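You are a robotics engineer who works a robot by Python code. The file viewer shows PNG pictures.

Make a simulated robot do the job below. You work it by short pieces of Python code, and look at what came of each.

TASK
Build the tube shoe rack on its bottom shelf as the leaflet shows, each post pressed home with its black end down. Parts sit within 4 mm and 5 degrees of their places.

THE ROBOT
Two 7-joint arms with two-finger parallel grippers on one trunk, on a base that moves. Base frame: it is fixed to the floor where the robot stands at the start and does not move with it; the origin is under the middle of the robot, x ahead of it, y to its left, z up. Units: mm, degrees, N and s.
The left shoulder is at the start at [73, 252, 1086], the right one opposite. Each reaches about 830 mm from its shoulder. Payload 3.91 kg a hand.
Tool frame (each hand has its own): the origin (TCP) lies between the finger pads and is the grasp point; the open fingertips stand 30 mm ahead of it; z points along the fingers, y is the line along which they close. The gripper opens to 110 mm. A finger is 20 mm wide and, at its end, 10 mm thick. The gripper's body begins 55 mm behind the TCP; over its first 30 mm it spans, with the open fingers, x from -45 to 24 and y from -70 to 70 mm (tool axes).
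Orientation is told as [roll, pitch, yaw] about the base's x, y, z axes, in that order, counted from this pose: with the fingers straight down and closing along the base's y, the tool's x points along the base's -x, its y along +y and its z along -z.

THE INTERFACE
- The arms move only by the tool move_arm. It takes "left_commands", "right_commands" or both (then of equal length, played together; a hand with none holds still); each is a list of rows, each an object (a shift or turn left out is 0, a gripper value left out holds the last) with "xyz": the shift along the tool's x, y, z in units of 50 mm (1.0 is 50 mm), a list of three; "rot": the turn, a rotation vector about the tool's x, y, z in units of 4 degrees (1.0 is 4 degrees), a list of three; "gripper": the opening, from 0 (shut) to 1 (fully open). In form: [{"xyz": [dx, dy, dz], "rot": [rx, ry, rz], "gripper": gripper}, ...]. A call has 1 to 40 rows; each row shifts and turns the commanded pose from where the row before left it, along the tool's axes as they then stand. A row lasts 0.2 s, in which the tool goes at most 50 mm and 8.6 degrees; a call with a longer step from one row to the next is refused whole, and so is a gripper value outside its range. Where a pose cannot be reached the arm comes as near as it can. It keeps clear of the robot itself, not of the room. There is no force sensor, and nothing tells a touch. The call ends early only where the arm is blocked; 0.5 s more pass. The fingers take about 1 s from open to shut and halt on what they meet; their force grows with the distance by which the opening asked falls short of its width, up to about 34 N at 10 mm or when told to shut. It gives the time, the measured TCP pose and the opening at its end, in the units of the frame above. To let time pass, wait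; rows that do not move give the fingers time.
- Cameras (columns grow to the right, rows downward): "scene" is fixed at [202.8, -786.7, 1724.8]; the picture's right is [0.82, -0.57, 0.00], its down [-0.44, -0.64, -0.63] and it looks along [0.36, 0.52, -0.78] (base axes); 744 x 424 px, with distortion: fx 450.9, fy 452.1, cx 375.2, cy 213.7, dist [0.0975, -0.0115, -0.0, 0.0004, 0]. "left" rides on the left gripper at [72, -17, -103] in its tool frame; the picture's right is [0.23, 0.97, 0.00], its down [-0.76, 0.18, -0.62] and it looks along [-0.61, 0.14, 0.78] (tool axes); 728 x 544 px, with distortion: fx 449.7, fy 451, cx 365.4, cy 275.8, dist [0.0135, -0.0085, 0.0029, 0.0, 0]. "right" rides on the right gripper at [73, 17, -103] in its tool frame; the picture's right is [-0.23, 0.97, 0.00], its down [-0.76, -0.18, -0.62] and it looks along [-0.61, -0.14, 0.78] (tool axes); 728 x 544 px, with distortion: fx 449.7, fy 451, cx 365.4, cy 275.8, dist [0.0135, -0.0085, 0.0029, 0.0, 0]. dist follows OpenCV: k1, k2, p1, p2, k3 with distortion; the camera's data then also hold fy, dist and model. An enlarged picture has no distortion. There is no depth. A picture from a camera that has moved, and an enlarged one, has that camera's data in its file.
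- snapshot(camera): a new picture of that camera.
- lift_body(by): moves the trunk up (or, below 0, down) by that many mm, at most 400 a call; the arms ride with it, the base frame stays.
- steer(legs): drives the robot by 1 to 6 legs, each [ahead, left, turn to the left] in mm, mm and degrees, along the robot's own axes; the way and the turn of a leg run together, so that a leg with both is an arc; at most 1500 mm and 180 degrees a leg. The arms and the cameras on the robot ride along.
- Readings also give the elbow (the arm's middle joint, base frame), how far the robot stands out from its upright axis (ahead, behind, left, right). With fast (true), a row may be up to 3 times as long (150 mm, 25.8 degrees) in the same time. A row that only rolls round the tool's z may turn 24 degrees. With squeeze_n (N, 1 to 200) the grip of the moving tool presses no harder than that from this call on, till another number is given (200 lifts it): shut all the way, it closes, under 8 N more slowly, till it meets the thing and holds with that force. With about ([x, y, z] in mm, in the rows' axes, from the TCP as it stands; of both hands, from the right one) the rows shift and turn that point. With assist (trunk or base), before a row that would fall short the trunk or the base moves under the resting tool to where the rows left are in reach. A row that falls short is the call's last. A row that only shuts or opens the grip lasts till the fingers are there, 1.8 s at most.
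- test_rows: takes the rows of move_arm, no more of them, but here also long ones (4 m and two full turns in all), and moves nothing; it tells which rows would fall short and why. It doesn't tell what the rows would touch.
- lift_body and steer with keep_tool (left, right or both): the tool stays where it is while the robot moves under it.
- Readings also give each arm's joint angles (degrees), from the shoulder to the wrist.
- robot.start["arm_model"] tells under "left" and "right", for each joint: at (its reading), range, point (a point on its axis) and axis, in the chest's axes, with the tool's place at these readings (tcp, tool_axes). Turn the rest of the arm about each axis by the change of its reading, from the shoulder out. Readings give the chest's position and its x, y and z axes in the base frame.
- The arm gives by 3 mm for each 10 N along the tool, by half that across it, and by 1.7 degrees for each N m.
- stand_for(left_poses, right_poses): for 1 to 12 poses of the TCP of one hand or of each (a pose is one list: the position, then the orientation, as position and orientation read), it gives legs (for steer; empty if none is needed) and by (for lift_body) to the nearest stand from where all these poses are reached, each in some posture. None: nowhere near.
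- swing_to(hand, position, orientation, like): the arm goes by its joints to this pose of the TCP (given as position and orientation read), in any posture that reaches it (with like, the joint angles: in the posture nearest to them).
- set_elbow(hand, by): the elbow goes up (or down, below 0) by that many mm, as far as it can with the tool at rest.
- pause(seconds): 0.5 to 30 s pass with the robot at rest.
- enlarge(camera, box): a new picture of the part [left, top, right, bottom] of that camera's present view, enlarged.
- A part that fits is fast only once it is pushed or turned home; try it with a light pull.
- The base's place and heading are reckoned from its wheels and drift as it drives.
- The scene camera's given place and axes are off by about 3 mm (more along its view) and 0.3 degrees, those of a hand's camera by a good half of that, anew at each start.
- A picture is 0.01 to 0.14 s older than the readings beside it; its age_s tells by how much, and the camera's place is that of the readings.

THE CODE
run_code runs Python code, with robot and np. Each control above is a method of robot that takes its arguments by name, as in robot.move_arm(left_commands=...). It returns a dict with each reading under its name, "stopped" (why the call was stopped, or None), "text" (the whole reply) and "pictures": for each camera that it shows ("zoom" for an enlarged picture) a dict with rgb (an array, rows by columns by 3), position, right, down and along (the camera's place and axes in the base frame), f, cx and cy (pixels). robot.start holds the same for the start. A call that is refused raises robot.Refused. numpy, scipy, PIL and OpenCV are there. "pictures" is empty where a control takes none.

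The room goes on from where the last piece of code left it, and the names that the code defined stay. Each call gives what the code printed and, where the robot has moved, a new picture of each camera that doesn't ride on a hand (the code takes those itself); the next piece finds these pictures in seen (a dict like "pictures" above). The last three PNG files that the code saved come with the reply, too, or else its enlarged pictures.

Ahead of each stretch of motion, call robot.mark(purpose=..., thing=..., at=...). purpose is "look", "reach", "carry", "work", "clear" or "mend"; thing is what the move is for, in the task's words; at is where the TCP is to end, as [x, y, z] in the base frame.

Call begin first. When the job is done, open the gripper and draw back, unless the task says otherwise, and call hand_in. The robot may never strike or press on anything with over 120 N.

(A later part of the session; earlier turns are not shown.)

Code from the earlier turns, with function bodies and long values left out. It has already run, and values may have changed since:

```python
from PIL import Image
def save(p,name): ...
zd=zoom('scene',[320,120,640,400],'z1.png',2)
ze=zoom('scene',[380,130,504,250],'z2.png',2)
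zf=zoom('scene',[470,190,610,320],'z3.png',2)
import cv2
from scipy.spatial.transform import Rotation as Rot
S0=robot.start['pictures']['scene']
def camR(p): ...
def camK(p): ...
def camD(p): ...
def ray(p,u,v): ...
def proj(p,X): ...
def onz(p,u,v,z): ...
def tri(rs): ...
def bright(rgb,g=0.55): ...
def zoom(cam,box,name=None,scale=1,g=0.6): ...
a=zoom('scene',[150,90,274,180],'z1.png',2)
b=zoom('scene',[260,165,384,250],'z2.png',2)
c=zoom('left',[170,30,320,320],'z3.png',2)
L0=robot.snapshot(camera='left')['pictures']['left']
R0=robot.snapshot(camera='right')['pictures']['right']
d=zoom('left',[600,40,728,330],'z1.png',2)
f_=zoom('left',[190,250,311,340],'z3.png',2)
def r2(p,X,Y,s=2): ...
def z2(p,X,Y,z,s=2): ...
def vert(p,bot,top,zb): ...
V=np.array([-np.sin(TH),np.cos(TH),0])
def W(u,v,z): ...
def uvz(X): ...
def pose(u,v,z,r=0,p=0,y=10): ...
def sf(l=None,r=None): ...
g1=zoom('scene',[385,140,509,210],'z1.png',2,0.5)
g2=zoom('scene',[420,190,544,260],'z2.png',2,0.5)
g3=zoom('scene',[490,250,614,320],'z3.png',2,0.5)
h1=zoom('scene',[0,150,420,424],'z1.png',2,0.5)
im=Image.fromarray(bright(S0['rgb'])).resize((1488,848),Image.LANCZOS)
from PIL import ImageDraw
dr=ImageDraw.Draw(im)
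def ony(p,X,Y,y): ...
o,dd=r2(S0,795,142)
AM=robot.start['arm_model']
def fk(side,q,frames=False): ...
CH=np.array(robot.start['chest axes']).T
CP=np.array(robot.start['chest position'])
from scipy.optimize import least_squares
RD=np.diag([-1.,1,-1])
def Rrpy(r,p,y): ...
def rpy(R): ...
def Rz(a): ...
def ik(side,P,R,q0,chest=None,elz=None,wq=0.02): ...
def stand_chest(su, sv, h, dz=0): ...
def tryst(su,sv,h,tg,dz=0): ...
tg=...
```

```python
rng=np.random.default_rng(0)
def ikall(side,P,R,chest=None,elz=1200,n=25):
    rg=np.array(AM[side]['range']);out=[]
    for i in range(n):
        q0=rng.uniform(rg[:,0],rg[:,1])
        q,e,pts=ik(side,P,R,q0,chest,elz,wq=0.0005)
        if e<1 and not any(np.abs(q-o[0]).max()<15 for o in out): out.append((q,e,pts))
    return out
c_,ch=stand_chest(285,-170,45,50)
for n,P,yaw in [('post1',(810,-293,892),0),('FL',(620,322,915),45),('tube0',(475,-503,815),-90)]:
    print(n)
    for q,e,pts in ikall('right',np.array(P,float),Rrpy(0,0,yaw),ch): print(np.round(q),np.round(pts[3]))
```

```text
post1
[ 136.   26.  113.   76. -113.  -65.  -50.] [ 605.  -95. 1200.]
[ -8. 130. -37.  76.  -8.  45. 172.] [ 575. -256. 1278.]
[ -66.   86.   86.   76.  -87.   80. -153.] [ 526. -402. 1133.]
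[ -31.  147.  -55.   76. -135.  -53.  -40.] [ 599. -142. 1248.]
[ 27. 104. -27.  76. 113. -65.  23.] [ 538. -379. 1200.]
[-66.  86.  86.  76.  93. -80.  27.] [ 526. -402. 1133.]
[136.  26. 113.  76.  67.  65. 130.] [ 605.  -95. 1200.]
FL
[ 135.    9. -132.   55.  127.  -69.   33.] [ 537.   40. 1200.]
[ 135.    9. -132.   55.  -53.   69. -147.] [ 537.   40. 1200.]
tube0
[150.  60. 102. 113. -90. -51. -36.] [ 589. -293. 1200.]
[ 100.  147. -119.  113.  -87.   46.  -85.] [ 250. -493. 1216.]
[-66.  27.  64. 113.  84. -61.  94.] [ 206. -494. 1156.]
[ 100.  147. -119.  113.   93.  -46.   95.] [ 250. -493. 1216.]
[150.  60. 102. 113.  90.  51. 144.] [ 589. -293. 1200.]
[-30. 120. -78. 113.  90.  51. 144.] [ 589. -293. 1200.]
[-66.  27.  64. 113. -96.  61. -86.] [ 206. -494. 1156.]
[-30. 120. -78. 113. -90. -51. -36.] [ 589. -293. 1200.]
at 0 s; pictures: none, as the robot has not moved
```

```python
P0=dict(a=a,b=b,c=c,d=d,e=e,f=f_,L0=L0,R0=R0,S0=S0,g1=g1,g2=g2,g3=g3,ze=ze,zf=zf,zd=zd)
ST=dict(robot.start)
def upd(o):
    for k,v in o.items():
        if k not in('pictures','text'): ST[k]=v
    return o
def show(o=None,side='right'):
    s=ST
    print('t',s['t'],'stopped',s.get('stopped'),'| tcp',np.array(s[side+'_position']),'uvz',uvz(s[side+'_position']),'ori',s[side+'_orientation'],'grip',s[side+'_grip_width'])
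    print('   q',s[side+'_joint angles'],'elbow uvz',uvz(s[side+'_elbow']),'chest',s['chest position'],'base',s['robot x, y, heading'])
robot.mark(purpose='reach',thing='post',at=[float(x) for x in W(810,-293,892)])
o=upd(robot.lift_body(by=100)); print(o['text'])
```

```text
t: 1.8
left_position: [365.4, 36.0, 1200.8]
left_orientation: [0.0, 0.2, 0.1]
left_grip_width: 109.7
left_joint angles: [119.2, 15.1, -63.5, 106.2, 107.6, -114.6, 97.1]
left_elbow: [369.2, 311.9, 1255.9]
right_position: [305.4, -306.2, 1186.2]
right_orientation: [0.0, 0.1, 0.0]
right_grip_width: 110.0
right_joint angles: [19.4, 126.1, 25.4, 130.8, 131.8, -82.2, 46.6]
right_elbow: [78.1, -513.5, 1395.5]
trunk travel left (down, up): [-450.0, 64.0]
robot x, y, heading: [-0.0, 1.2, -0.2]
stands out: [443.0, 280.0, 379.0, 593.0]
chest position: [29.3, 1.0, 1199.7]
chest axes: [[0.9363, 0.0001, -0.3512], [0.0, 1.0, 0.0001], [0.3512, -0.0001, 0.9363]]
at 2 s; pictures: scene
```

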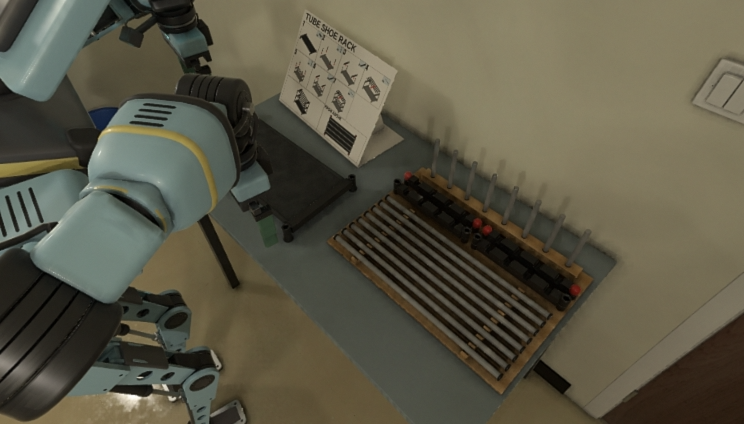

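```python
CH=np.array(ST['chest axes']).T; CP=np.array(ST['chest position']); CP[1]=0
def snap(cam,name=None,scale=1,g=0.6):
    p=robot.snapshot(camera=cam)['pictures'][cam]
    if name:
        im=Image.fromarray(bright(p['rgb'],g))
        if scale!=1: im=im.resize((int(im.width*scale),int(im.height*scale)),Image.LANCZOS)
        im.save(name)
    return p
L1=snap('left','l.png');R1=snap('right','r.png'); S1=zoom('scene',[80,170,330,424],'z1.png',1.5)
print({k:v for k,v in L1.items() if k!='rgb'})
for s,p in(('left',L1),('right',R1)):
    R=Rrpy(*ST[s+'_orientation']); print(R.T@(p['position']-np.array(ST[s+'_position']))); print(np.array2string(camR(p)@R,precision=4))
for s,p in(('left',L0),('right',R0)):
    R=Rrpy(*robot.start[s+'_orientation']); print(R.T@(p['position']-np.array(robot.start[s+'_position']))); print(np.array2string(camR(p)@R,precision=4))
```

```text
{'position': array([ 293.2,   19.4, 1305.5]), 'right': array([-0.23,  0.97, -0.  ]), 'down': array([0.76, 0.18, 0.62]), 'along': array([ 0.6 ,  0.14, -0.78]), 'f': 449.7, 'cx': 365.4, 'cy': 275.8, 'fy': 451.0, 'dist': array([ 0.01, -0.01,  0.  ,  0.  ,  0.  ]), 'model': 'radial', 'age_s': 0.022}
[  72.59  -16.47 -104.45]
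[[ 0.226   0.9741  0.0011]
 [-0.7613  0.1773 -0.6237]
 [-0.6078  0.1401  0.7817]]
[  70.98   18.4  -103.58]
[[-0.2288  0.9735  0.0004]
 [-0.7614 -0.1786 -0.6231]
 [-0.6067 -0.1429  0.7821]]
[  72.41  -16.57 -103.87]
[[ 0.2267  0.974  -0.0004]
 [-0.7606  0.1769 -0.6247]
 [-0.6083  0.1419  0.7808]]
[  70.23   16.48 -103.8 ]
[[-0.2267  0.9739  0.001 ]
 [-0.7612 -0.1765 -0.6241]
 [-0.6075 -0.1422  0.7813]]
at 2 s; pictures: l.png, r.png, z1.png
```

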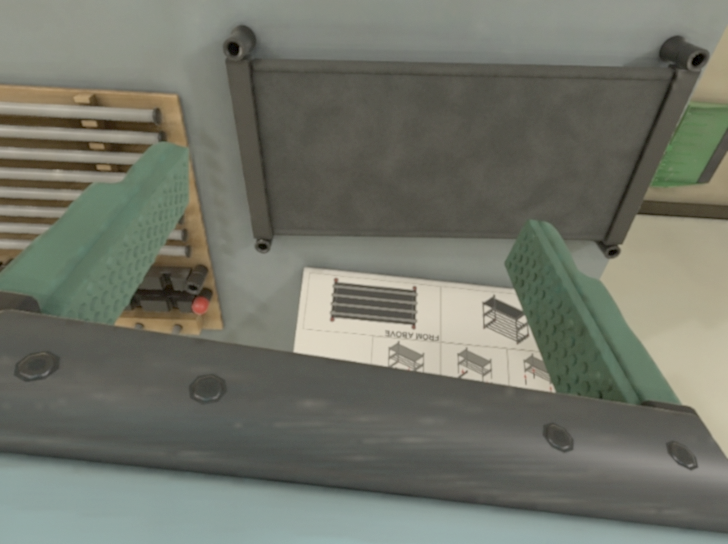

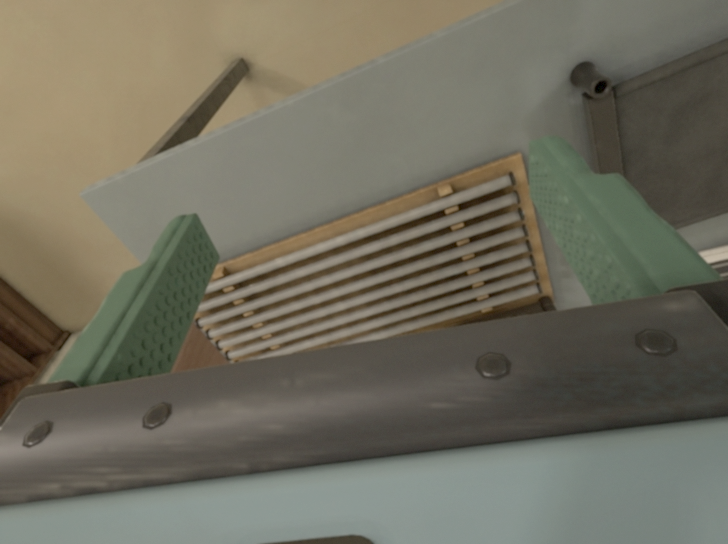

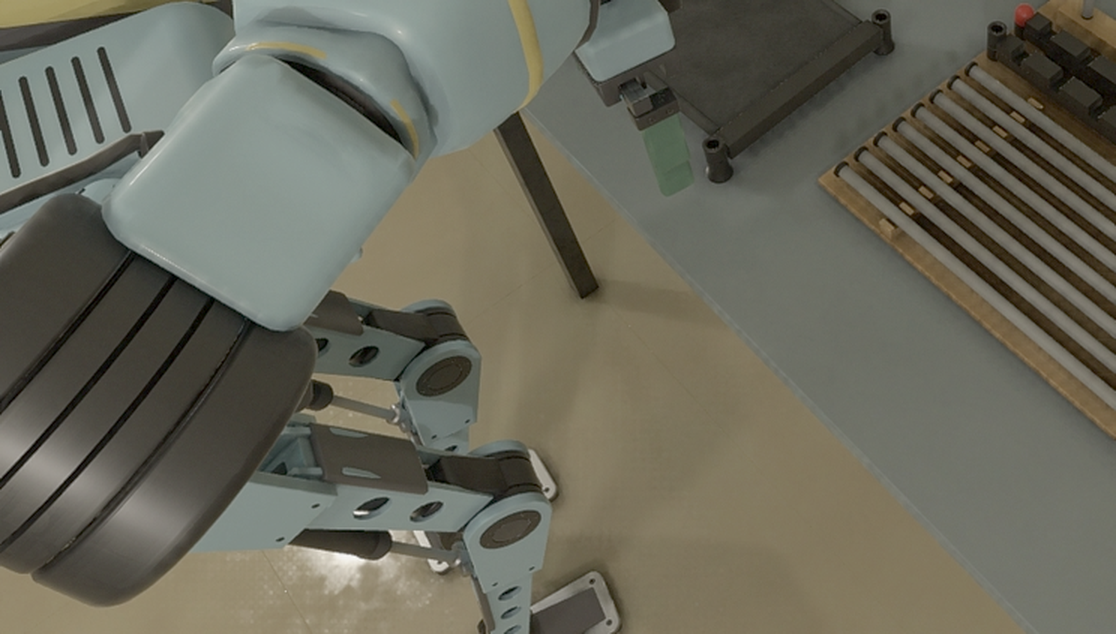

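```python
from scipy import ndimage as ndi
from scipy.optimize import minimize
def circ(C,r,n=(0,0,1),N=72,a0=0,a1=360):
    n=np.array(n,float);n/=np.linalg.norm(n); e1=np.cross(n,[0,1,0] if abs(n[1])<.9 else [1,0,0]);e1/=np.linalg.norm(e1);e2=np.cross(n,e1)
    t=np.radians(np.linspace(a0,a1,N,endpoint=False)); rad=np.outer(np.cos(t),e1)+np.outer(np.sin(t),e2)
    return np.array(C)+r*rad,rad
def zoomat(cam,X,half=None,base=None):
    p=base or robot.snapshot(camera=cam)['pictures'][cam]
    u,v=proj(p,X)[0]; H,Wd=p['rgb'].shape[:2]; hw=half or Wd/12; hh=hw*H/Wd
    u=np.clip(u,hw,Wd-hw);v=np.clip(v,hh,H-hh)
    return zoom(cam,[round(u-hw),round(v-hh),round(u+hw),round(v+hh)])
def gray(p,sig=1.2): return ndi.gaussian_filter(np.log(p['rgb'].astype(float).mean(2)+12),sig)
def contour(p,C,r,sign=0,w=1,n=(0,0,1)):
    P,rad=circ(C,r,n); uv=proj(p,P); t=np.roll(uv,-1,0)-np.roll(uv,1,0); nn=np.c_[t[:,1],-t[:,0]];nn/=np.linalg.norm(nn,axis=1)[:,None]
    if np.mean(np.sum(nn*(uv-uv.mean(0)),1))<0: nn=-nn
    return uv,nn,sign,w
def fitshift(p,cons,rng_px,sig=1.2,cap=0.05):
    G=gray(p,sig); gy,gx=np.gradient(G)
    def sc(s):
        tot=0
        for uv,nn,sg,w in cons:
            q=(uv+s).T[::-1]
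            g=ndi.map_coordinates(gx,q,order=1,mode='nearest')*nn[:,0]+ndi.map_coordinates(gy,q,order=1,mode='nearest')*nn[:,1]
            g=np.abs(g) if sg==0 else g*sg
            tot+=w*np.mean(np.tanh(g/cap))
        return -tot
    st=2.0; xs=np.arange(-rng_px,rng_px+.1,st)
    best=min(((sc(np.array([x,y])),x,y) for x in xs for y in xs))
    s=minimize(sc,np.array(best[1:]),method='Nelder-Mead',options=dict(xatol=.02,fatol=1e-6,initial_simplex=np.array(best[1:])+np.array([[0,0],[1,0],[0,1.]])))
    return s.x,-s.fun
TILES=[]
def tile(p,cons,s,ctr,label,size=240,pad=1.5):
    allp=np.vstack([c_[0] for c_ in cons])+s; rad=max(np.abs(allp-ctr).max()*pad,15); k=size/(2*rad)
    M=np.array([[k,0,size/2-k*ctr[0]],[0,k,size/2-k*ctr[1]]]); im=cv2.warpAffine(bright(p['rgb'],.5),M,(size,size),flags=cv2.INTER_CUBIC)
    for c_ in cons:
        for q in (c_[0]+s)[::3]:
            x,y=M@[q[0],q[1],1]; cv2.circle(im,(int(round(x*16)),int(round(y*16))),12,(0,255,0),-1,cv2.LINE_AA,4)
    cv2.putText(im,label,(3,14),cv2.FONT_HERSHEY_SIMPLEX,.45,(255,255,0),1,cv2.LINE_AA); TILES.append(im)
def flush(name='t.png',cols=4):
    global TILES
    if not TILES: return
    while len(TILES)%cols and len(TILES)>cols: TILES.append(np.zeros_like(TILES[0]))
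    Image.fromarray(np.vstack([np.hstack(TILES[i:i+cols]) for i in range(0,len(TILES),cols)])).save(name); TILES=[]
def pxmm(p,X): return p['f']/((np.array(X)-p['position'])@p['along'])
RO,RI,CHM=10.65,6.5,1.6
def fit_socket(p,C,search=8,label='',guess=None):
    C=np.array(C,float); cons=[contour(p,C,RO,0,.7),contour(p,C-[0,0,CHM],RI,1,1)]
    c0=proj(p,C)[0]; s0=np.zeros(2) if guess is None else np.array(guess)-c0
    cons=[(u+s0,n,sg,w) for u,n,sg,w in cons]
    s,q=fitshift(p,cons,search*pxmm(p,C)); tile(p,cons,s,c0+s0+s,f'{label} {q:.2f}'); return c0+s0+s
OBS=[]  # dict(cam,pose,stand,name,p,uv,sig)
def addobs(cam,poseid,stand,name,p,uv,sig=0.15):
    OBS.append(dict(cam=cam,pose=poseid,stand=stand,name=name,p={k:v for k,v in p.items() if k!='rgb'},uv=np.array(uv,float),sig=sig))
LM={'NR':np.array([423,-86,809.]),'FR':np.array([658,-36,809.]),'FL':np.array([558,425,809.]),'NL':np.array([322,375,809.])}
h=lambda X,Y:((X+.5)/2-.5,(Y+.5)/2-.5)
for cam,pid,n,key,g in [('scene','S','NL','a',h(453,480)),('scene','S','FL','a',h(1066,131)),('scene','S','NR','b',h(380,614)),('scene','S','FR','b',h(1039,113)),('left','L0','NR','c',h(584,172)),('left','L0','FR','f',h(695,543)),('left','L0','FL','d',h(1121,975)),('right','R0','NR','e',h(704,621))]:
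    uv=fit_socket(P0[key],LM[n],2,pid+n,g); addobs(cam,pid,0,n,P0[key],uv)
for n in LM:
    p=zoomat('left',LM[n],base=L1); addobs('left','L1',0,n,p,fit_socket(p,LM[n],8,'L1'+n))
p=zoomat('right',LM['NR'],base=R1); addobs('right','R1',0,'NR',p,fit_socket(p,LM['NR'],8,'R1NR'))
flush(cols=5)
```

```text
Traceback (most recent call last):
  File "code16", line 58, in <module>
    uv=fit_socket(P0[key],LM[n],2,pid+n,g); addobs(cam,pid,0,n,P0[key],uv)
  File "code16", line 48, in fit_socket
    C=np.array(C,float); cons=[contour(p,C,RO,0,.7),contour(p,C-[0,0,CHM],RI,1,1)]
                               ~~~~~~~^^^^^^^^^^^^^
  File "code16", line 15, in contour
    P,rad=circ(C,r,n); uv=proj(p,P); t=np.roll(uv,-1,0)-np.roll(uv,1,0); nn=np.c_[t[:,1],-t[:,0]];nn/=np.linalg.norm(nn,axis=1)[:,None]
                          ~~~~^^^^^
  File "code4", line 15, in proj
    X=np.atleast_2d(np.array(X,float)); Xc=(X-np.array(p['position']))@camR(p).T
                                                       ~^^^^^^^^^^^^
IndexError: invalid index to scalar variable.
at 2 s; pictures: none, as the robot has not moved
```

```python
OBS.clear();TILES=[]
for cam,pid,n,key,g in [('scene','S','NL','a',h(453,480)),('scene','S','FL','a',h(1066,131)),('scene','S','NR','b',h(380,614)),('scene','S','FR','b',h(1039,113)),('left','L0','NR','c',h(584,172)),('left','L0','FR','f',h(695,543)),('left','L0','FL','d',h(1121,975)),('right','R0','NR','R0',h(1297,241))]:
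    uv=fit_socket(P0[key],LM[n],2,pid+n,g); addobs(cam,pid,0,n,P0[key],uv,0.3 if key=='R0' else .15)
for n in LM:
    p=zoomat('left',LM[n],base=L1); addobs('left','L1',0,n,p,fit_socket(p,LM[n],8,'L1'+n))
p=zoomat('right',LM['NR'],base=R1); addobs('right','R1',0,'NR',p,fit_socket(p,LM['NR'],8,'R1NR'))
flush(cols=5)
```

```text
at 2 s; pictures: t.png
```

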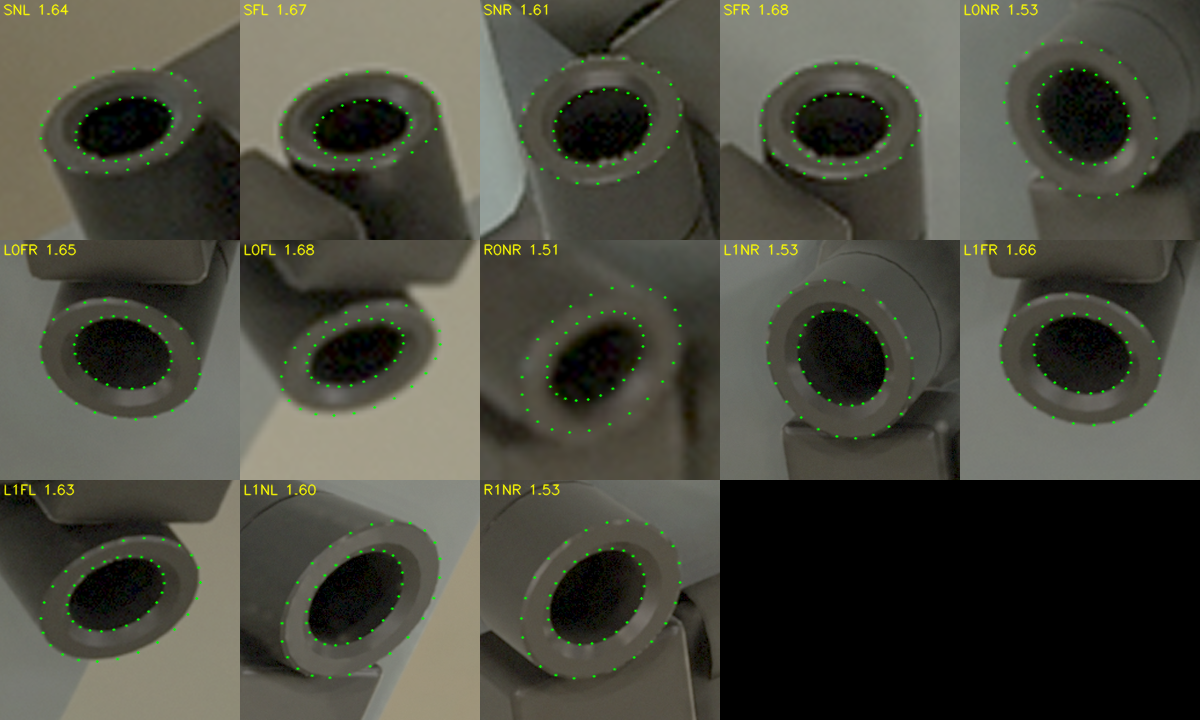

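```python
RP=6.25
def fit_top(p,C,search=4,label='',guess=None):
    C=np.array(C,float); o=p['position']; d=(C-o);d[2]=0;d/=np.linalg.norm(d); sd=np.cross([0,0,1],d)
    uv,nn,_,_=contour(p,C,RP-0.7); P,rad=circ(C,RP); far=rad@d>0.15
    cons=[(uv[far],nn[far],0,1.0),(uv[~far],nn[~far],0,0.15)]
    for sg in(-1,1):
        Ls=np.array([C+sg*RP*sd-[0,0,t] for t in np.linspace(2,22,18)]); q=proj(p,Ls); t=q[-1]-q[0];t/=np.linalg.norm(t)
        cons.append((q,np.tile([t[1],-t[0]],(len(q),1)),0,.5))
    c0=proj(p,C)[0]; s0=np.zeros(2) if guess is None else np.array(guess)-c0
    cons=[(u+s0,n,sg,w) for u,n,sg,w in cons]
    s,q=fitshift(p,cons,search*pxmm(p,C),cap=0.03); tile(p,cons,s,c0+s0+s,f'{label} {q:.2f}',pad=1.2); return c0+s0+s
for i in range(8):
    X=np.array([848.2,-148.3,932.6])+i/7*np.array([73.2,-411.9,0]); LM[f'p{i+1}']=X
    p=zoomat('scene',X,base=S0); addobs('scene','S',0,f'p{i+1}',p,fit_top(p,X,3,f'p{i+1}'))
for n,X in dict(ra0=[741.4,-122.2,820],ra1=[783.8,-356.6,820],rb0=[792.3,-385.6,820],rb1=[834.7,-620,820]).items():
    LM[n]=np.array(X,float); p=zoomat('scene',X,base=S0); addobs('scene','S',0,n,p,fit_socket(p,X,3,n))
X=onz(L1,196,287,815); p=zoomat('left',X,base=L1); addobs('left','L1',0,'ra0',p,fit_socket(p,X,5,'L1ra0'))
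flush(cols=5)
def corr(p,cam,par,pose=None,stand=None):
    # corrected copy of a picture's camera data
    R=camR(p).T; t=np.array(p['position'],float)
    for key in (('cam',cam),('pose',pose)):
        x=par.get(key)
        if x is not None: t=t+R@x[3:]; R=R@Rot.from_rotvec(np.radians(x[:3])).as_matrix()
    x=par.get(('stand',stand))
    if x is not None and cam!='scene':
        Q=Rz(x[2]); t=Q@(t-PIV)+PIV+[x[0],x[1],0]; R=Q@R
    q=dict(p);q.update(position=t,right=R[:,0],down=R[:,1],along=R[:,2]); return q
PIV=np.array([100.,-100,0]); PAR={}; CONS=[]
SIG=dict(scene=np.array([.2,.2,.2,2.5,2.5,4]),left=np.array([.12]*3+[1.3]*3),right=np.array([.12]*3+[1.3]*3),pose=np.array([.06]*3+[.5]*3),stand=np.array([6,6,.6]))
def fproj(p,X):
    Xc=camR(p)@(X-p['position']); x,y=Xc[:2]/Xc[2]
    if p.get('dist') is not None: return proj(p,X)[0]
    return np.array([p['f']*x+p['cx'],p.get('fy',p['f'])*y+p['cy']])
def BA(verbose=True):
    keys=[('cam',c) for c in('scene','left','right')]+sorted({('pose',o['pose']) for o in OBS if o['cam']!='scene'})+sorted({('stand',o['stand']) for o in OBS if o['stand']!=0 and o['cam']!='scene'})+[('lm',n) for n in sorted({o['name'] for o in OBS})]
    sz=[3 if k[0] in('stand','lm') else 6 for k in keys]; off=np.r_[0,np.cumsum(sz)]
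    x0=np.concatenate([LM[k[1]] if k[0]=='lm' else PAR.get(k,np.zeros(s)) for k,s in zip(keys,sz)])
    def unpack(x): return {k:x[off[i]:off[i+1]] for i,k in enumerate(keys)}
    def ores(o,par):
        q=corr(o['p'],o['cam'],par,o['pose'],o['stand']); X=par[('lm',o['name'])]
        return (fproj(q,X)-o['uv'])/pxmm(q,X)/o['sig']
    def other(par):
        r=[]
        for k in keys:
            if k[0]=='cam': r+=list(par[k]/SIG[k[1]])
            elif k[0]=='lm': r+=list((par[k]-x0d[k])/50)
            else: r+=list(par[k]/SIG[k[0]])
        lm={k[1]:par[k] for k in keys if k[0]=='lm'}
        for f in CONS: r+=list(f(lm))
        return np.array(r)
    x0d=unpack(x0.copy()); x=x0.copy(); idx={k:i for i,k in enumerate(keys)}
    for it in range(5):
        par=unpack(x); rows=[];rs=[]
        for o in OBS:
            r=ores(o,par); J=np.zeros((2,len(x)))
            for k in (('cam',o['cam']),('pose',o['pose']),('stand',o['stand']),('lm',o['name'])):
                if k in idx:
                    for j in range(off[idx[k]],off[idx[k]+1]):
                        x[j]+=1e-3;J[:,j]=(ores(o,par)-r)/1e-3;x[j]-=1e-3
            w=1/np.sqrt(1+(r@r)/9) if it>1 else 1; rows.append(J*w);rs.append(r*w)
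        r=other(par);J=np.zeros((len(r),len(x)))
        for j in range(len(x)):
            x[j]+=1e-3;J[:,j]=(other(par)-r)/1e-3;x[j]-=1e-3
        J=np.vstack(rows+[J]);r=np.concatenate(rs+[r]); Hs=J.T@J; x-=np.linalg.solve(Hs,J.T@r)
    par=unpack(x); sd=unpack(np.sqrt(np.diag(np.linalg.inv(Hs))))
    for k in keys:
        if k[0]=='lm': LM[k[1]]=par[k].copy()
        else: PAR[k]=par[k].copy()
    global SD; SD=sd
    bad=[(o['pose'],o['name'],np.round(ores(o,par)*o['sig'],2)) for o in OBS if np.linalg.norm(ores(o,par))>2.5]
    if verbose:
        print('chi2',round(r@r,1),'dof',len(r)-len(x),'bad',bad)
        for k in keys:
            if k[0] in('cam','stand'): print(k,par[k],sd[k])
def rect(names,s=.1):
    def f(lm):
        a,b,c,d=[lm[n] for n in names]  # NR FR FL NL
        return np.r_[(a+c-b-d)/s,(a[2]-b[2])/s,(a[2]-d[2])/s,((b-a)@(d-a))/470/s]
    return f
CONS.append(rect(['NR','FR','FL','NL']))
CONS.append(lambda lm:[(lm[f'p{i}'][2]-lm['p1'][2])/.1 for i in range(2,9)]+list(np.concatenate([(lm[f'p{i}']-(lm['p1']+(i-1)/7*(lm['p8']-lm['p1'])))[:2]/.5 for i in range(2,8)]))+[(np.linalg.norm(lm['p8']-lm['p1'])-420)/1.0])
CONS.append(lambda lm:[(lm[n][2]-lm['ra0'][2])/.1 for n in('ra1','rb0','rb1')]+[(np.linalg.norm(lm[n+'0']-lm[n+'1'])-np.linalg.norm(lm['NR']-lm['FR']))/.1 for n in('ra','rb')])
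BA()
for n in LM: print(n,uvz(LM[n]),SD[('lm',n)])
print(np.linalg.norm(LM['NR']-LM['FR']),np.linalg.norm(LM['NR']-LM['NL']),[(k,v) for k,v in PAR.items() if k[0]=='pose'])
```

```text
chi2 30.8 dof 83 bad []
('cam', 'scene') [-0.16  0.13  0.24  3.71  0.04 -1.17] [0.05 0.07 0.08 1.75 1.43 2.8 ]
('cam', 'left') [-0.01  0.01  0.04  0.23 -1.67  0.16] [0.07 0.08 0.08 1.15 1.04 1.2 ]
('cam', 'right') [-0.03  0.03  0.01  0.81  0.88 -0.72] [0.11 0.11 0.12 1.13 1.08 1.22]
NR [ 400.28 -158.01  810.12] [1.16 1.14 1.88]
FR [ 640.2  -150.11  810.13] [1.64 1.3  1.89]
FL [624.79 319.61 810.13] [1.69 2.31 1.89]
NL [384.85 311.74 810.13] [1.36 2.14 1.89]
p1 [ 813.94 -300.14  928.77] [1.9  2.93 2.8 ]
p2 [ 814.11 -360.07  928.78] [1.93 2.88 2.8 ]
p3 [ 813.2  -420.53  928.74] [1.97 2.82 2.8 ]
p4 [ 813.92 -479.95  928.78] [2.   2.77 2.8 ]
p5 [ 813.62 -540.09  928.77] [2.05 2.72 2.8 ]
p6 [ 813.75 -600.28  928.77] [2.1  2.69 2.8 ]
p7 [ 813.58 -660.13  928.77] [2.15 2.66 2.8 ]
p8 [ 813.59 -720.1   928.78] [2.21 2.64 2.8 ]
ra0 [ 714.89 -254.4   813.15] [1.87 1.33 1.91]
ra1 [ 714.25 -494.4   813.17] [2.03 1.51 1.92]
rb0 [ 717.08 -524.44  813.16] [2.06 1.57 1.92]
rb1 [ 716.56 -764.53  813.15] [2.3  2.1  1.92]
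240.05225256796686 469.998661973202 [(('pose', 'L0'), array([ 0.01, -0.06,  0.02, -0.16, -0.2 , -0.09])), (('pose', 'L1'), array([-0.01,  0.06, -0.01,  0.19, -0.05,  0.11])), (('pose', 'R0'), array([-0.02,  0.08,  0.04,  0.68,  0.35, -0.3 ])), (('pose', 'R1'), array([ 0.02, -0.08, -0.04, -0.56, -0.22,  0.2 ]))]
at 2 s; pictures: t.png
```

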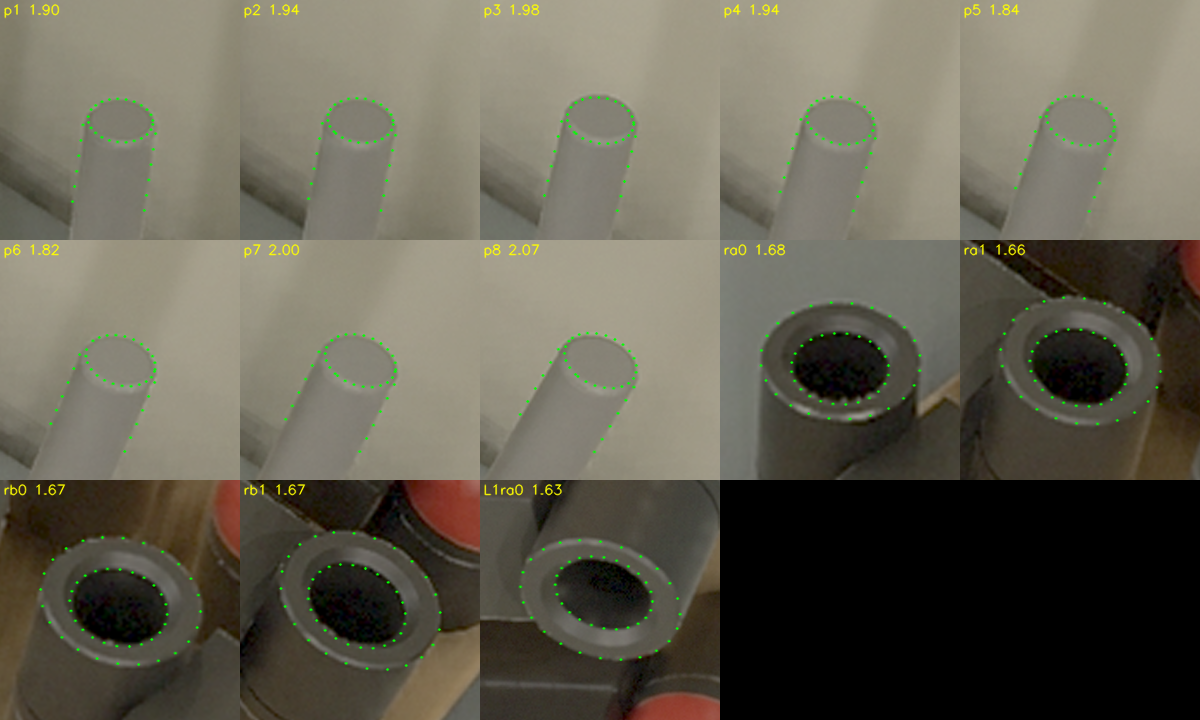

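```python
CONS.append(lambda lm:[(np.linalg.norm(lm['NR']-lm['FR'])-240)/.05,(np.linalg.norm(lm['NR']-lm['NL'])-470)/.05])
BA(False)
for q4 in(2,10,20,30,40,140,144):
    P,T,pts,_=fk('right',[130,14,-61,q4,110,-100,100]); print(q4,np.linalg.norm(pts[5]-pts[1]).round(),end='; ')
print()
SHO=CP+CH@np.array([20,-252,0]); print(SHO)
def stand_chest(su,sv,hh):
    c=np.array([su,sv,0])-Rz(hh)@np.array([SHO[0],SHO[1],0]); return c,(c+Rz(hh)@CP,Rz(hh)@CH)
def ikq3(P,R,q0,ch,q3):
    rg=np.array(AM['right']['range']); ii=[0,1,3,4,5,6]
    def full(x): return np.r_[x[:2],q3,x[2:]]
    def res(x):
        p,T,_,_=fk('right',full(x)); return np.r_[ch[1]@p+ch[0]-P,200*Rot.from_matrix(ch[1]@T@R.T).as_rotvec()]
    lo,hi=rg[ii,0]+2,rg[ii,1]-2; hi[1]=85
    s=least_squares(res,np.clip(np.array(q0,float)[ii],lo+.1,hi-.1),bounds=(lo,hi),max_nfev=40)
    q=full(s.x); return q,np.linalg.norm(s.fun),fk('right',q)[2]@ch[1].T+ch[0]
def scan(su,sv,hh,tg):
    c,ch=stand_chest(su,sv,hh); print('stand',su,sv,hh,'centre',c)
    for n,P,yaw in tg:
        ok=[]
        for q3 in range(-145,-30,15):
            q,er,pts=ikq3(np.array(P,float),Rrpy(0,0,yaw),[120,40,q3,80,100,-85,50],ch,q3)
            if er<.5: ok.append((q,pts[3]))
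        rf=Rz(-hh)@(np.array(P)-c)
        if ok: m=ok[len(ok)//2]; print(f'{n:7s} rf',np.round(rf[:2]),'q3',ok[0][0][2],ok[-1][0][2],'elz',round(ok[0][1][2]),round(ok[-1][1][2]),'mid',np.round(m[0]),np.round(m[1]))
        else: print(n,'NONE',rf)
tgK=[('p1',(814,-300,889),0),('p2',(814,-360,889),0),('p4',(814,-480,889),0),('FL',(625,320,910),45),('NL',(385,312,910),45),('ra',(715,-374,815),-90),('railL',(505,316,990),2),('t0',(478,-508,815),-90),('t3',(560,-508,815),-90),('t7',(668,-508,815),-90),('tpf',(595,83,1000),-88),('tpn',(430,78,1000),-88),('FL2',(625,320,1110),45),('NL2',(385,312,1110),45),('railL2',(505,316,1180),2),('tpf2',(595,83,1200),-88),('tpn2',(430,78,1200),-88)]
scan(290,-170,15,tgK)
tgT=[('p5',(814,-540,889),0),('p8',(814,-720,889),0),('FR',(640,-150,910),45),('NR',(400,-158,910),45),('ra',(715,-374,815),-90),('rb',(717,-644,815),-90),('railR',(520,-154,990),2),('FR2',(640,-150,1110),45),('NR2',(400,-158,1110),45),('railR2',(520,-154,1180),2)]
scan(250,-540,15,tgT)
```

```text
2 641.0; 10 643.0; 20 641.0; 30 634.0; 40 622.0; 140 276.0; 144 256.0; 
[  48.03 -252.   1192.65]
stand 290 -170 15 centre [178.39  60.98   0.  ]
p1      rf [ 521. -513.] q3 -145.0 -40.0 elz 1236 1070 mid [ 94.  63. -85.  73.  86. -78.  25.] [ 529. -399. 1144.]
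p2      rf [ 505. -571.] q3 -145.0 -40.0 elz 1226 1083 mid [ 93.  66. -85.  66.  88. -77.  15.] [ 517. -411. 1147.]
p4      rf [ 474. -687.] q3 -145.0 -40.0 elz 1195 1102 mid [ 93.  65. -85.  42.  93. -77.  -8.] [ 522. -406. 1145.]
FL      rf [498. 135.] q3 -115.0 -55.0 elz 1191 1055 mid [ 96. -15. -85.  53.  74. -88.  37.] [ 554.   20. 1117.]
NL      rf [265. 189.] q3 -100.0 -85.0 elz 1141 1042 mid [  80.  -20.  -85.   89.   60. -104.   74.] [ 507.   34. 1042.]
ra      rf [ 406. -559.] q3 -145.0 -40.0 elz 1199 1100 mid [ 79.  79. -85.  87.  85. -64. 114.] [ 453. -458. 1144.]
railL   rf [381. 162.] q3 -115.0 -70.0 elz 1297 1087 mid [103. -13. -85.  79.  82. -95. 105.] [ 566.   14. 1156.]
t0 NONE [ 142.14 -627.14  815.  ]
t3 NONE [ 221.35 -648.36  815.  ]
t7 NONE [ 325.67 -676.31  815.  ]
tpf     rf [408. -87.] q3 -145.0 -145.0 elz 1418 1418 mid [ 157.    5. -145.  115.  135.  -38.  166.] [ 531. -115. 1418.]
tpn NONE [ 247.44  -48.68 1000.  ]
FL2     rf [498. 135.] q3 -115.0 -70.0 elz 1319 1218 mid [121. -15. -85.  51.  97. -98.  38.] [ 556.   23. 1253.]
NL2     rf [265. 189.] q3 -100.0 -85.0 elz 1384 1296 mid [130. -20. -85.  88. 108. -89.  78.] [ 529.   39. 1296.]
railL2  rf [381. 162.] q3 -115.0 -70.0 elz 1413 1266 mid [135. -15. -85.  70. 112. -97.  99.] [ 538.   13. 1323.]
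tpf2    rf [408. -87.] q3 -115.0 -115.0 elz 1423 1423 mid [ 159.   23. -115.  104.  133.  -80.  169.] [ 528. -216. 1423.]
tpn2 NONE [ 247.44  -48.68 1200.  ]
stand 250 -540 15 centre [ 138.39 -309.02    0.  ]
p5      rf [ 593. -398.] q3 -145.0 -40.0 elz 1236 1050 mid [ 96.  45. -85.  64.  83. -81.  34.] [ 546. -683. 1131.]
p8      rf [ 546. -572.] q3 -145.0 -40.0 elz 1212 1081 mid [ 95.  57. -85.  51.  88. -79.  10.] [ 512. -741. 1140.]
FR      rf [526.  24.] q3 -145.0 -55.0 elz 1281 1030 mid [ 106.    3. -100.   70.   89.  -79.   37.] [ 569. -444. 1160.]
NR      rf [292.  78.] q3 -115.0 -85.0 elz 1245 1043 mid [ 102.   -1. -100.  109.   79.  -83.   82.] [ 558. -420. 1141.]
ra      rf [ 540. -212.] q3 -145.0 -40.0 elz 1223 968 mid [ 87.  34. -85.  80.  72. -78. 152.] [ 551. -626. 1076.]
rb      rf [ 472. -473.] q3 -145.0 -40.0 elz 1210 1045 mid [ 83.  66. -85.  85.  80. -69. 125.] [ 467. -784. 1120.]
railR   rf [409.  51.] q3 -130.0 -70.0 elz 1364 1084 mid [ 118.    5. -100.   97.   96.  -80.  103.] [ 571. -454. 1230.]
FR2     rf [526.  24.] q3 -145.0 -70.0 elz 1395 1205 mid [ 129.    3. -100.   69.  111.  -89.   34.] [ 554. -446. 1296.]
NR2     rf [292.  78.] q3 -115.0 -70.0 elz 1455 1195 mid [128.  -0. -85. 108. 108. -89.  79.] [ 548. -429. 1295.]
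railR2  rf [409.  51.] q3 -115.0 -70.0 elz 1427 1258 mid [133.   5. -85.  88. 112. -97.  98.] [ 548. -457. 1320.]
at 2 s; pictures: none, as the robot has not moved
```

```python
from scipy.spatial.transform import Slerp
CMD={}
def sync(side): CMD[side]=(np.array(ST[side+'_position'],float),Rrpy(*ST[side+'_orientation']))
sync('left');sync('right')
def mkpath(start,wps,vmax=45,wmax=8.0,blend=40,acc=22):
    # wps: list of (P,R); corners rounded; eased start and stop
    Ps=[start[0]]+[np.array(w[0],float) for w in wps]; Rs=Rot.from_matrix([start[1]]+[w[1] for w in wps])
    seg=[max(np.linalg.norm(Ps[i+1]-Ps[i]),np.degrees((Rs[i+1]*Rs[i].inv()).magnitude())*vmax/wmax,1e-6) for i in range(len(wps))]
    s=np.r_[0,np.cumsum(seg)]; sl=Slerp(s,Rs); Pa=np.array(Ps)
    lin=lambda t:np.array([np.interp(t,s,Pa[:,k]) for k in range(3)])
    def pos(t):
        for i in range(1,len(s)-1):
            bl=min(blend,seg[i-1]/2,seg[i]/2)
            if abs(t-s[i])<bl:
                w=(t-s[i]+bl)/(2*bl); return (1-w)**2*lin(s[i]-bl)+2*w*(1-w)*Pa[i]+w*w*lin(s[i]+bl)
        return lin(t)
    n=1
    while True:
        st=np.array([min(vmax,acc*(i+.6),acc*(n-i-.4)) for i in range(n)])
        if st.sum()>=s[-1]: break
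        n+=1
    ts=np.minimum(np.cumsum(st)*s[-1]/st.sum(),s[-1])
    return [(pos(t),sl(t).as_matrix()) for t in ts]
def torows(start,poses,grip=None):
    P,R=start;rows=[]
    for i,(P1,R1) in enumerate(poses):
        row={'xyz':[float(x) for x in R.T@(P1-P)/50],'rot':[float(x) for x in np.degrees(Rot.from_matrix(R.T@R1).as_rotvec())/4]}
        if grip is not None: row['gripper']=float(grip[i] if hasattr(grip,'__len__') else grip)
        rows.append(row);P,R=P1,R1
    return rows
def go(side,wps,grip=None,test=False,extra={},**kw):
    poses=mkpath(CMD[side],wps,**kw); rows=torows(CMD[side],poses,grip)
    t=robot.test_rows(**{side+'_commands':rows})['text']
    if test or 'every row is in reach' not in t: print(len(rows),'rows:',t); return None
    o=upd(robot.move_arm(**{side+'_commands':rows},**extra)); CMD[side]=poses[-1]
    dP=np.array(ST[side+'_position'])-CMD[side][0]; dR=np.degrees(Rot.from_matrix(Rrpy(*ST[side+'_orientation'])@CMD[side][1].T).as_rotvec())
    show(side=side); print('   read-cmd',dP,dR,'rows',len(rows))
    ex=[l for l in o['text'].split('\n') if l.split(':')[0] not in robot.start]
    if ex: print(ex)
    return o
PL=np.array([400,410,1215.]);RL=Rrpy(0,-35,-90)
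go('left',[(PL,RL)],test=True)
q,er,pts=ik('left',PL,RL,ST['left_joint angles']); print(q,er,pts[3],pts[5])
tgK=[('p1h',(790,-300,1010),0),('p1',(814,-300,889),0),('p4',(814,-480,889),0),('FL',(625,320,910),45),('NL',(385,312,910),45),('railL',(505,316,990),2),('NL2',(385,312,1110),45),('railL2',(505,316,1180),2)]
scan(290,-170,22,tgK); print(W(*stand_chest(290,-170,22)[0]))
```

```text
14 rows: every row is in reach
[  86.13   70.15  -24.72   95.16  120.82 -115.    -50.87] 0.02650424317165842 [ 172.97  560.81 1165.9 ] [ 400.11  519.01 1370.6 ]
stand 290 -170 22 centre [151.07  45.66   0.  ]
p1h     rf [ 463. -560.] q3 -145.0 -40.0 elz 1261 1137 mid [108.  77. -85.  84.  89. -92.  29.] [ 507. -424. 1190.]
p1      rf [ 485. -569.] q3 -145.0 -40.0 elz 1228 1088 mid [ 93.  70. -85.  73.  88. -77.  25.] [ 530. -398. 1151.]
p4      rf [ 418. -736.] q3 -145.0 -40.0 elz 1194 1112 mid [ 91.  71. -85.  42.  96. -76.  -9.] [ 523. -406. 1149.]
FL      rf [542.  77.] q3 -145.0 -40.0 elz 1243 1041 mid [ 97.  -8. -85.  53.  76. -87.  37.] [ 556.   20. 1121.]
NL      rf [317. 159.] q3 -115.0 -85.0 elz 1238 1061 mid [ 103.  -14. -100.   89.   83.  -82.   81.] [ 539.   49. 1148.]
railL   rf [429. 118.] q3 -130.0 -70.0 elz 1337 1097 mid [ 117.   -7. -100.   79.   99.  -81.  105.] [ 565.   17. 1225.]
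NL2     rf [317. 159.] q3 -115.0 -70.0 elz 1422 1194 mid [127. -13. -85.  88. 105. -92.  79.] [ 533.   41. 1282.]
railL2  rf [429. 118.] q3 -130.0 -70.0 elz 1428 1261 mid [ 143.   -9. -100.   70.  125.  -88.   95.] [ 517.    8. 1361.]
[140.72  71.44   0.  ]
at 2 s; pictures: scene
```

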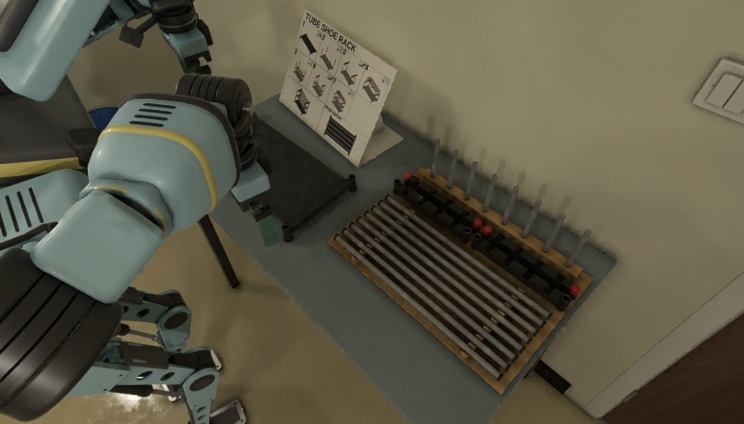

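```python
SC=corr(S1,'scene',PAR); print('left leg',uvz(onz(SC,590/1.5,293/1.5,0)),'feet',onz(SC,618/1.5,610/1.5,20),onz(SC,556/1.5,490/1.5,20))
robot.mark(purpose='clear',thing='left hand, out of the way of the rack',at=[400,410,1215])
o=go('left',[(PL,RL)])
BASE=np.array([0.,0,0]); STAND=0
def drive(su,sv,hh):
    global BASE,STAND
    c=W(*stand_chest(su,sv,hh)[0]); H=hh+10.1; b=np.array(ST['robot x, y, heading'],float)
    th=H-b[2]; dl=Rz(-b[2]-th/2)@(c-[b[0],b[1],0]); k=np.sinc(th/360); dl=dl/k
    o=upd(robot.steer(legs=[[float(dl[0]),float(dl[1]),float(th)]])); STAND+=1
    print('want',c[:2],H,'got',o['robot x, y, heading'],'stopped',o['stopped'])
    ex=[l for l in o['text'].split('\n') if l.split(':')[0] not in robot.start]
    if ex: print(ex)
    sync('left');sync('right'); show(side='left');show(); return o
robot.mark(purpose='reach',thing='post',at=[float(x) for x in W(814,-300,889)])
o=drive(290,-170,22)
L2=snap('left','l.png');R2=snap('right','r.png')
```

```text
left leg [350.22 316.27   0.  ] feet [ 106.12 -137.48   20.  ] [104.26  74.68  20.  ]
t 5.1 stopped None | tcp [ 398.   410.2 1217.2] uvz [ 463.77  334.05 1217.2 ] ori [0.4, -35.1, -90.4] grip 109.7
   q [99.9, 76.0, -45.3, 95.1, 125.5, -108.4, -55.8] elbow uvz [ 250.17  534.82 1200.  ] chest [26.6, -0.5, 1201.7] base [-0.1, 1.2, -0.2]
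   read-cmd [-2.   0.2  2.2] [-0.1  -0.33 -0.17] rows 14
["left joints allow a turn about the tool's z of: [120.0, -230.0]"]
want [140.72  71.44] 32.1 got [138.7, 68.9, 33.0] stopped None
t 7.4 stopped None | tcp [ 251.8  633.2 1215.9] uvz [ 358.94  579.23 1215.9 ] ori [0.2, -35.0, -57.5] grip 109.7
   q [99.8, 76.0, -45.4, 95.1, 125.6, -108.4, -55.7] elbow uvz [  64.38  627.13 1198.4 ] chest [162.5, 86.5, 1202.4] base [138.7, 68.9, 33.0]
t 7.4 stopped None | tcp [ 561.6  -20.1 1188.1] uvz [ 549.37 -118.27 1188.1 ] ori [-0.1, -0.1, 32.7] grip 110.0
   q [19.0, 126.0, 25.1, 131.0, 131.4, -81.8, 46.6] elbow uvz [ 418.85 -398.83 1403.6 ] chest [162.5, 86.5, 1202.4] base [138.7, 68.9, 33.0]
at 7 s; pictures: scene, l.png, r.png
```

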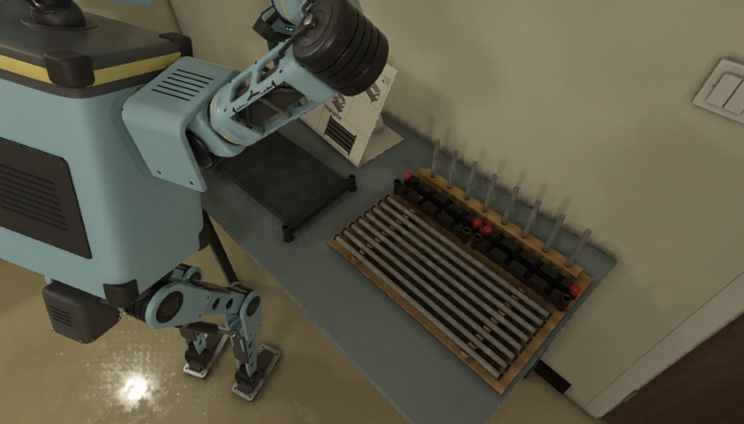

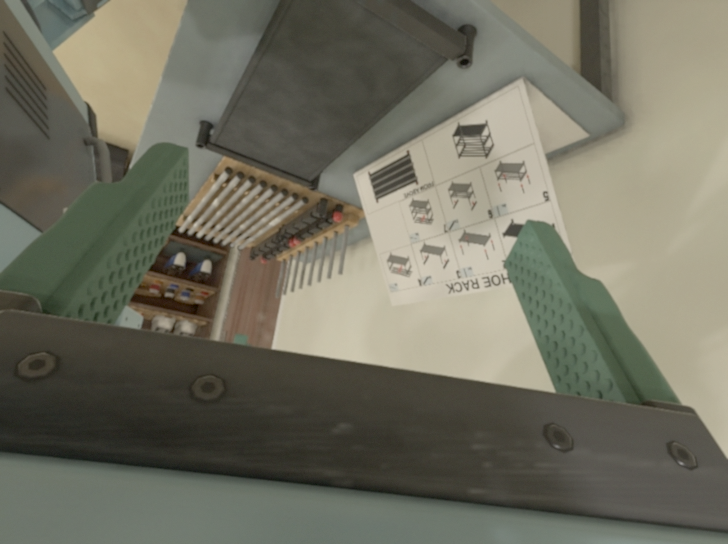

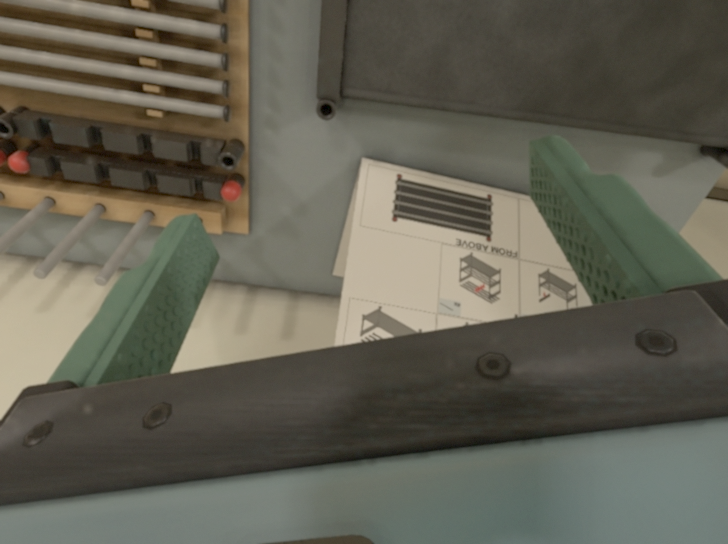

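```python
NP=[1]
def look(cam,names,base=None,search=8,pid=None,sig=.15):
    base=base or snap(cam)
    if pid is None: NP[0]+=1; pid=f'{cam[0].upper()}{NP[0]}' if cam!='scene' else 'S'
    bc=corr(base,cam,PAR,pid,STAND)
    for n in names:
        X=LM[n]; u,v=proj(bc,X)[0]
        if not(5<u<base['rgb'].shape[1]-5 and 5<v<base['rgb'].shape[0]-5): print(n,'out of view'); continue
        p=zoomat(cam,X,base=bc); pc=corr(p,cam,PAR,pid,STAND)
        uv=(fit_top if n[0] in 'pT' else fit_socket)(pc,X,search,pid+n); addobs(cam,pid,STAND,n,p,uv,sig*max(1,2.5/pxmm(pc,X)))
    return pid
look('left',['FL','NR','FR','p1','p2'],L2,14)
look('right',['FR','ra0','ra1','p1','p2'],R2,10)
flush(cols=5)
p=zoom('left',[370,100,570,290]); Image.fromarray(bright(p['rgb'],.7)[::-1,::-1]).resize((1456,1088),Image.LANCZOS).save('z1.png')
```

```text
ra1 out of view
at 7 s; pictures: t.png, z1.png
```

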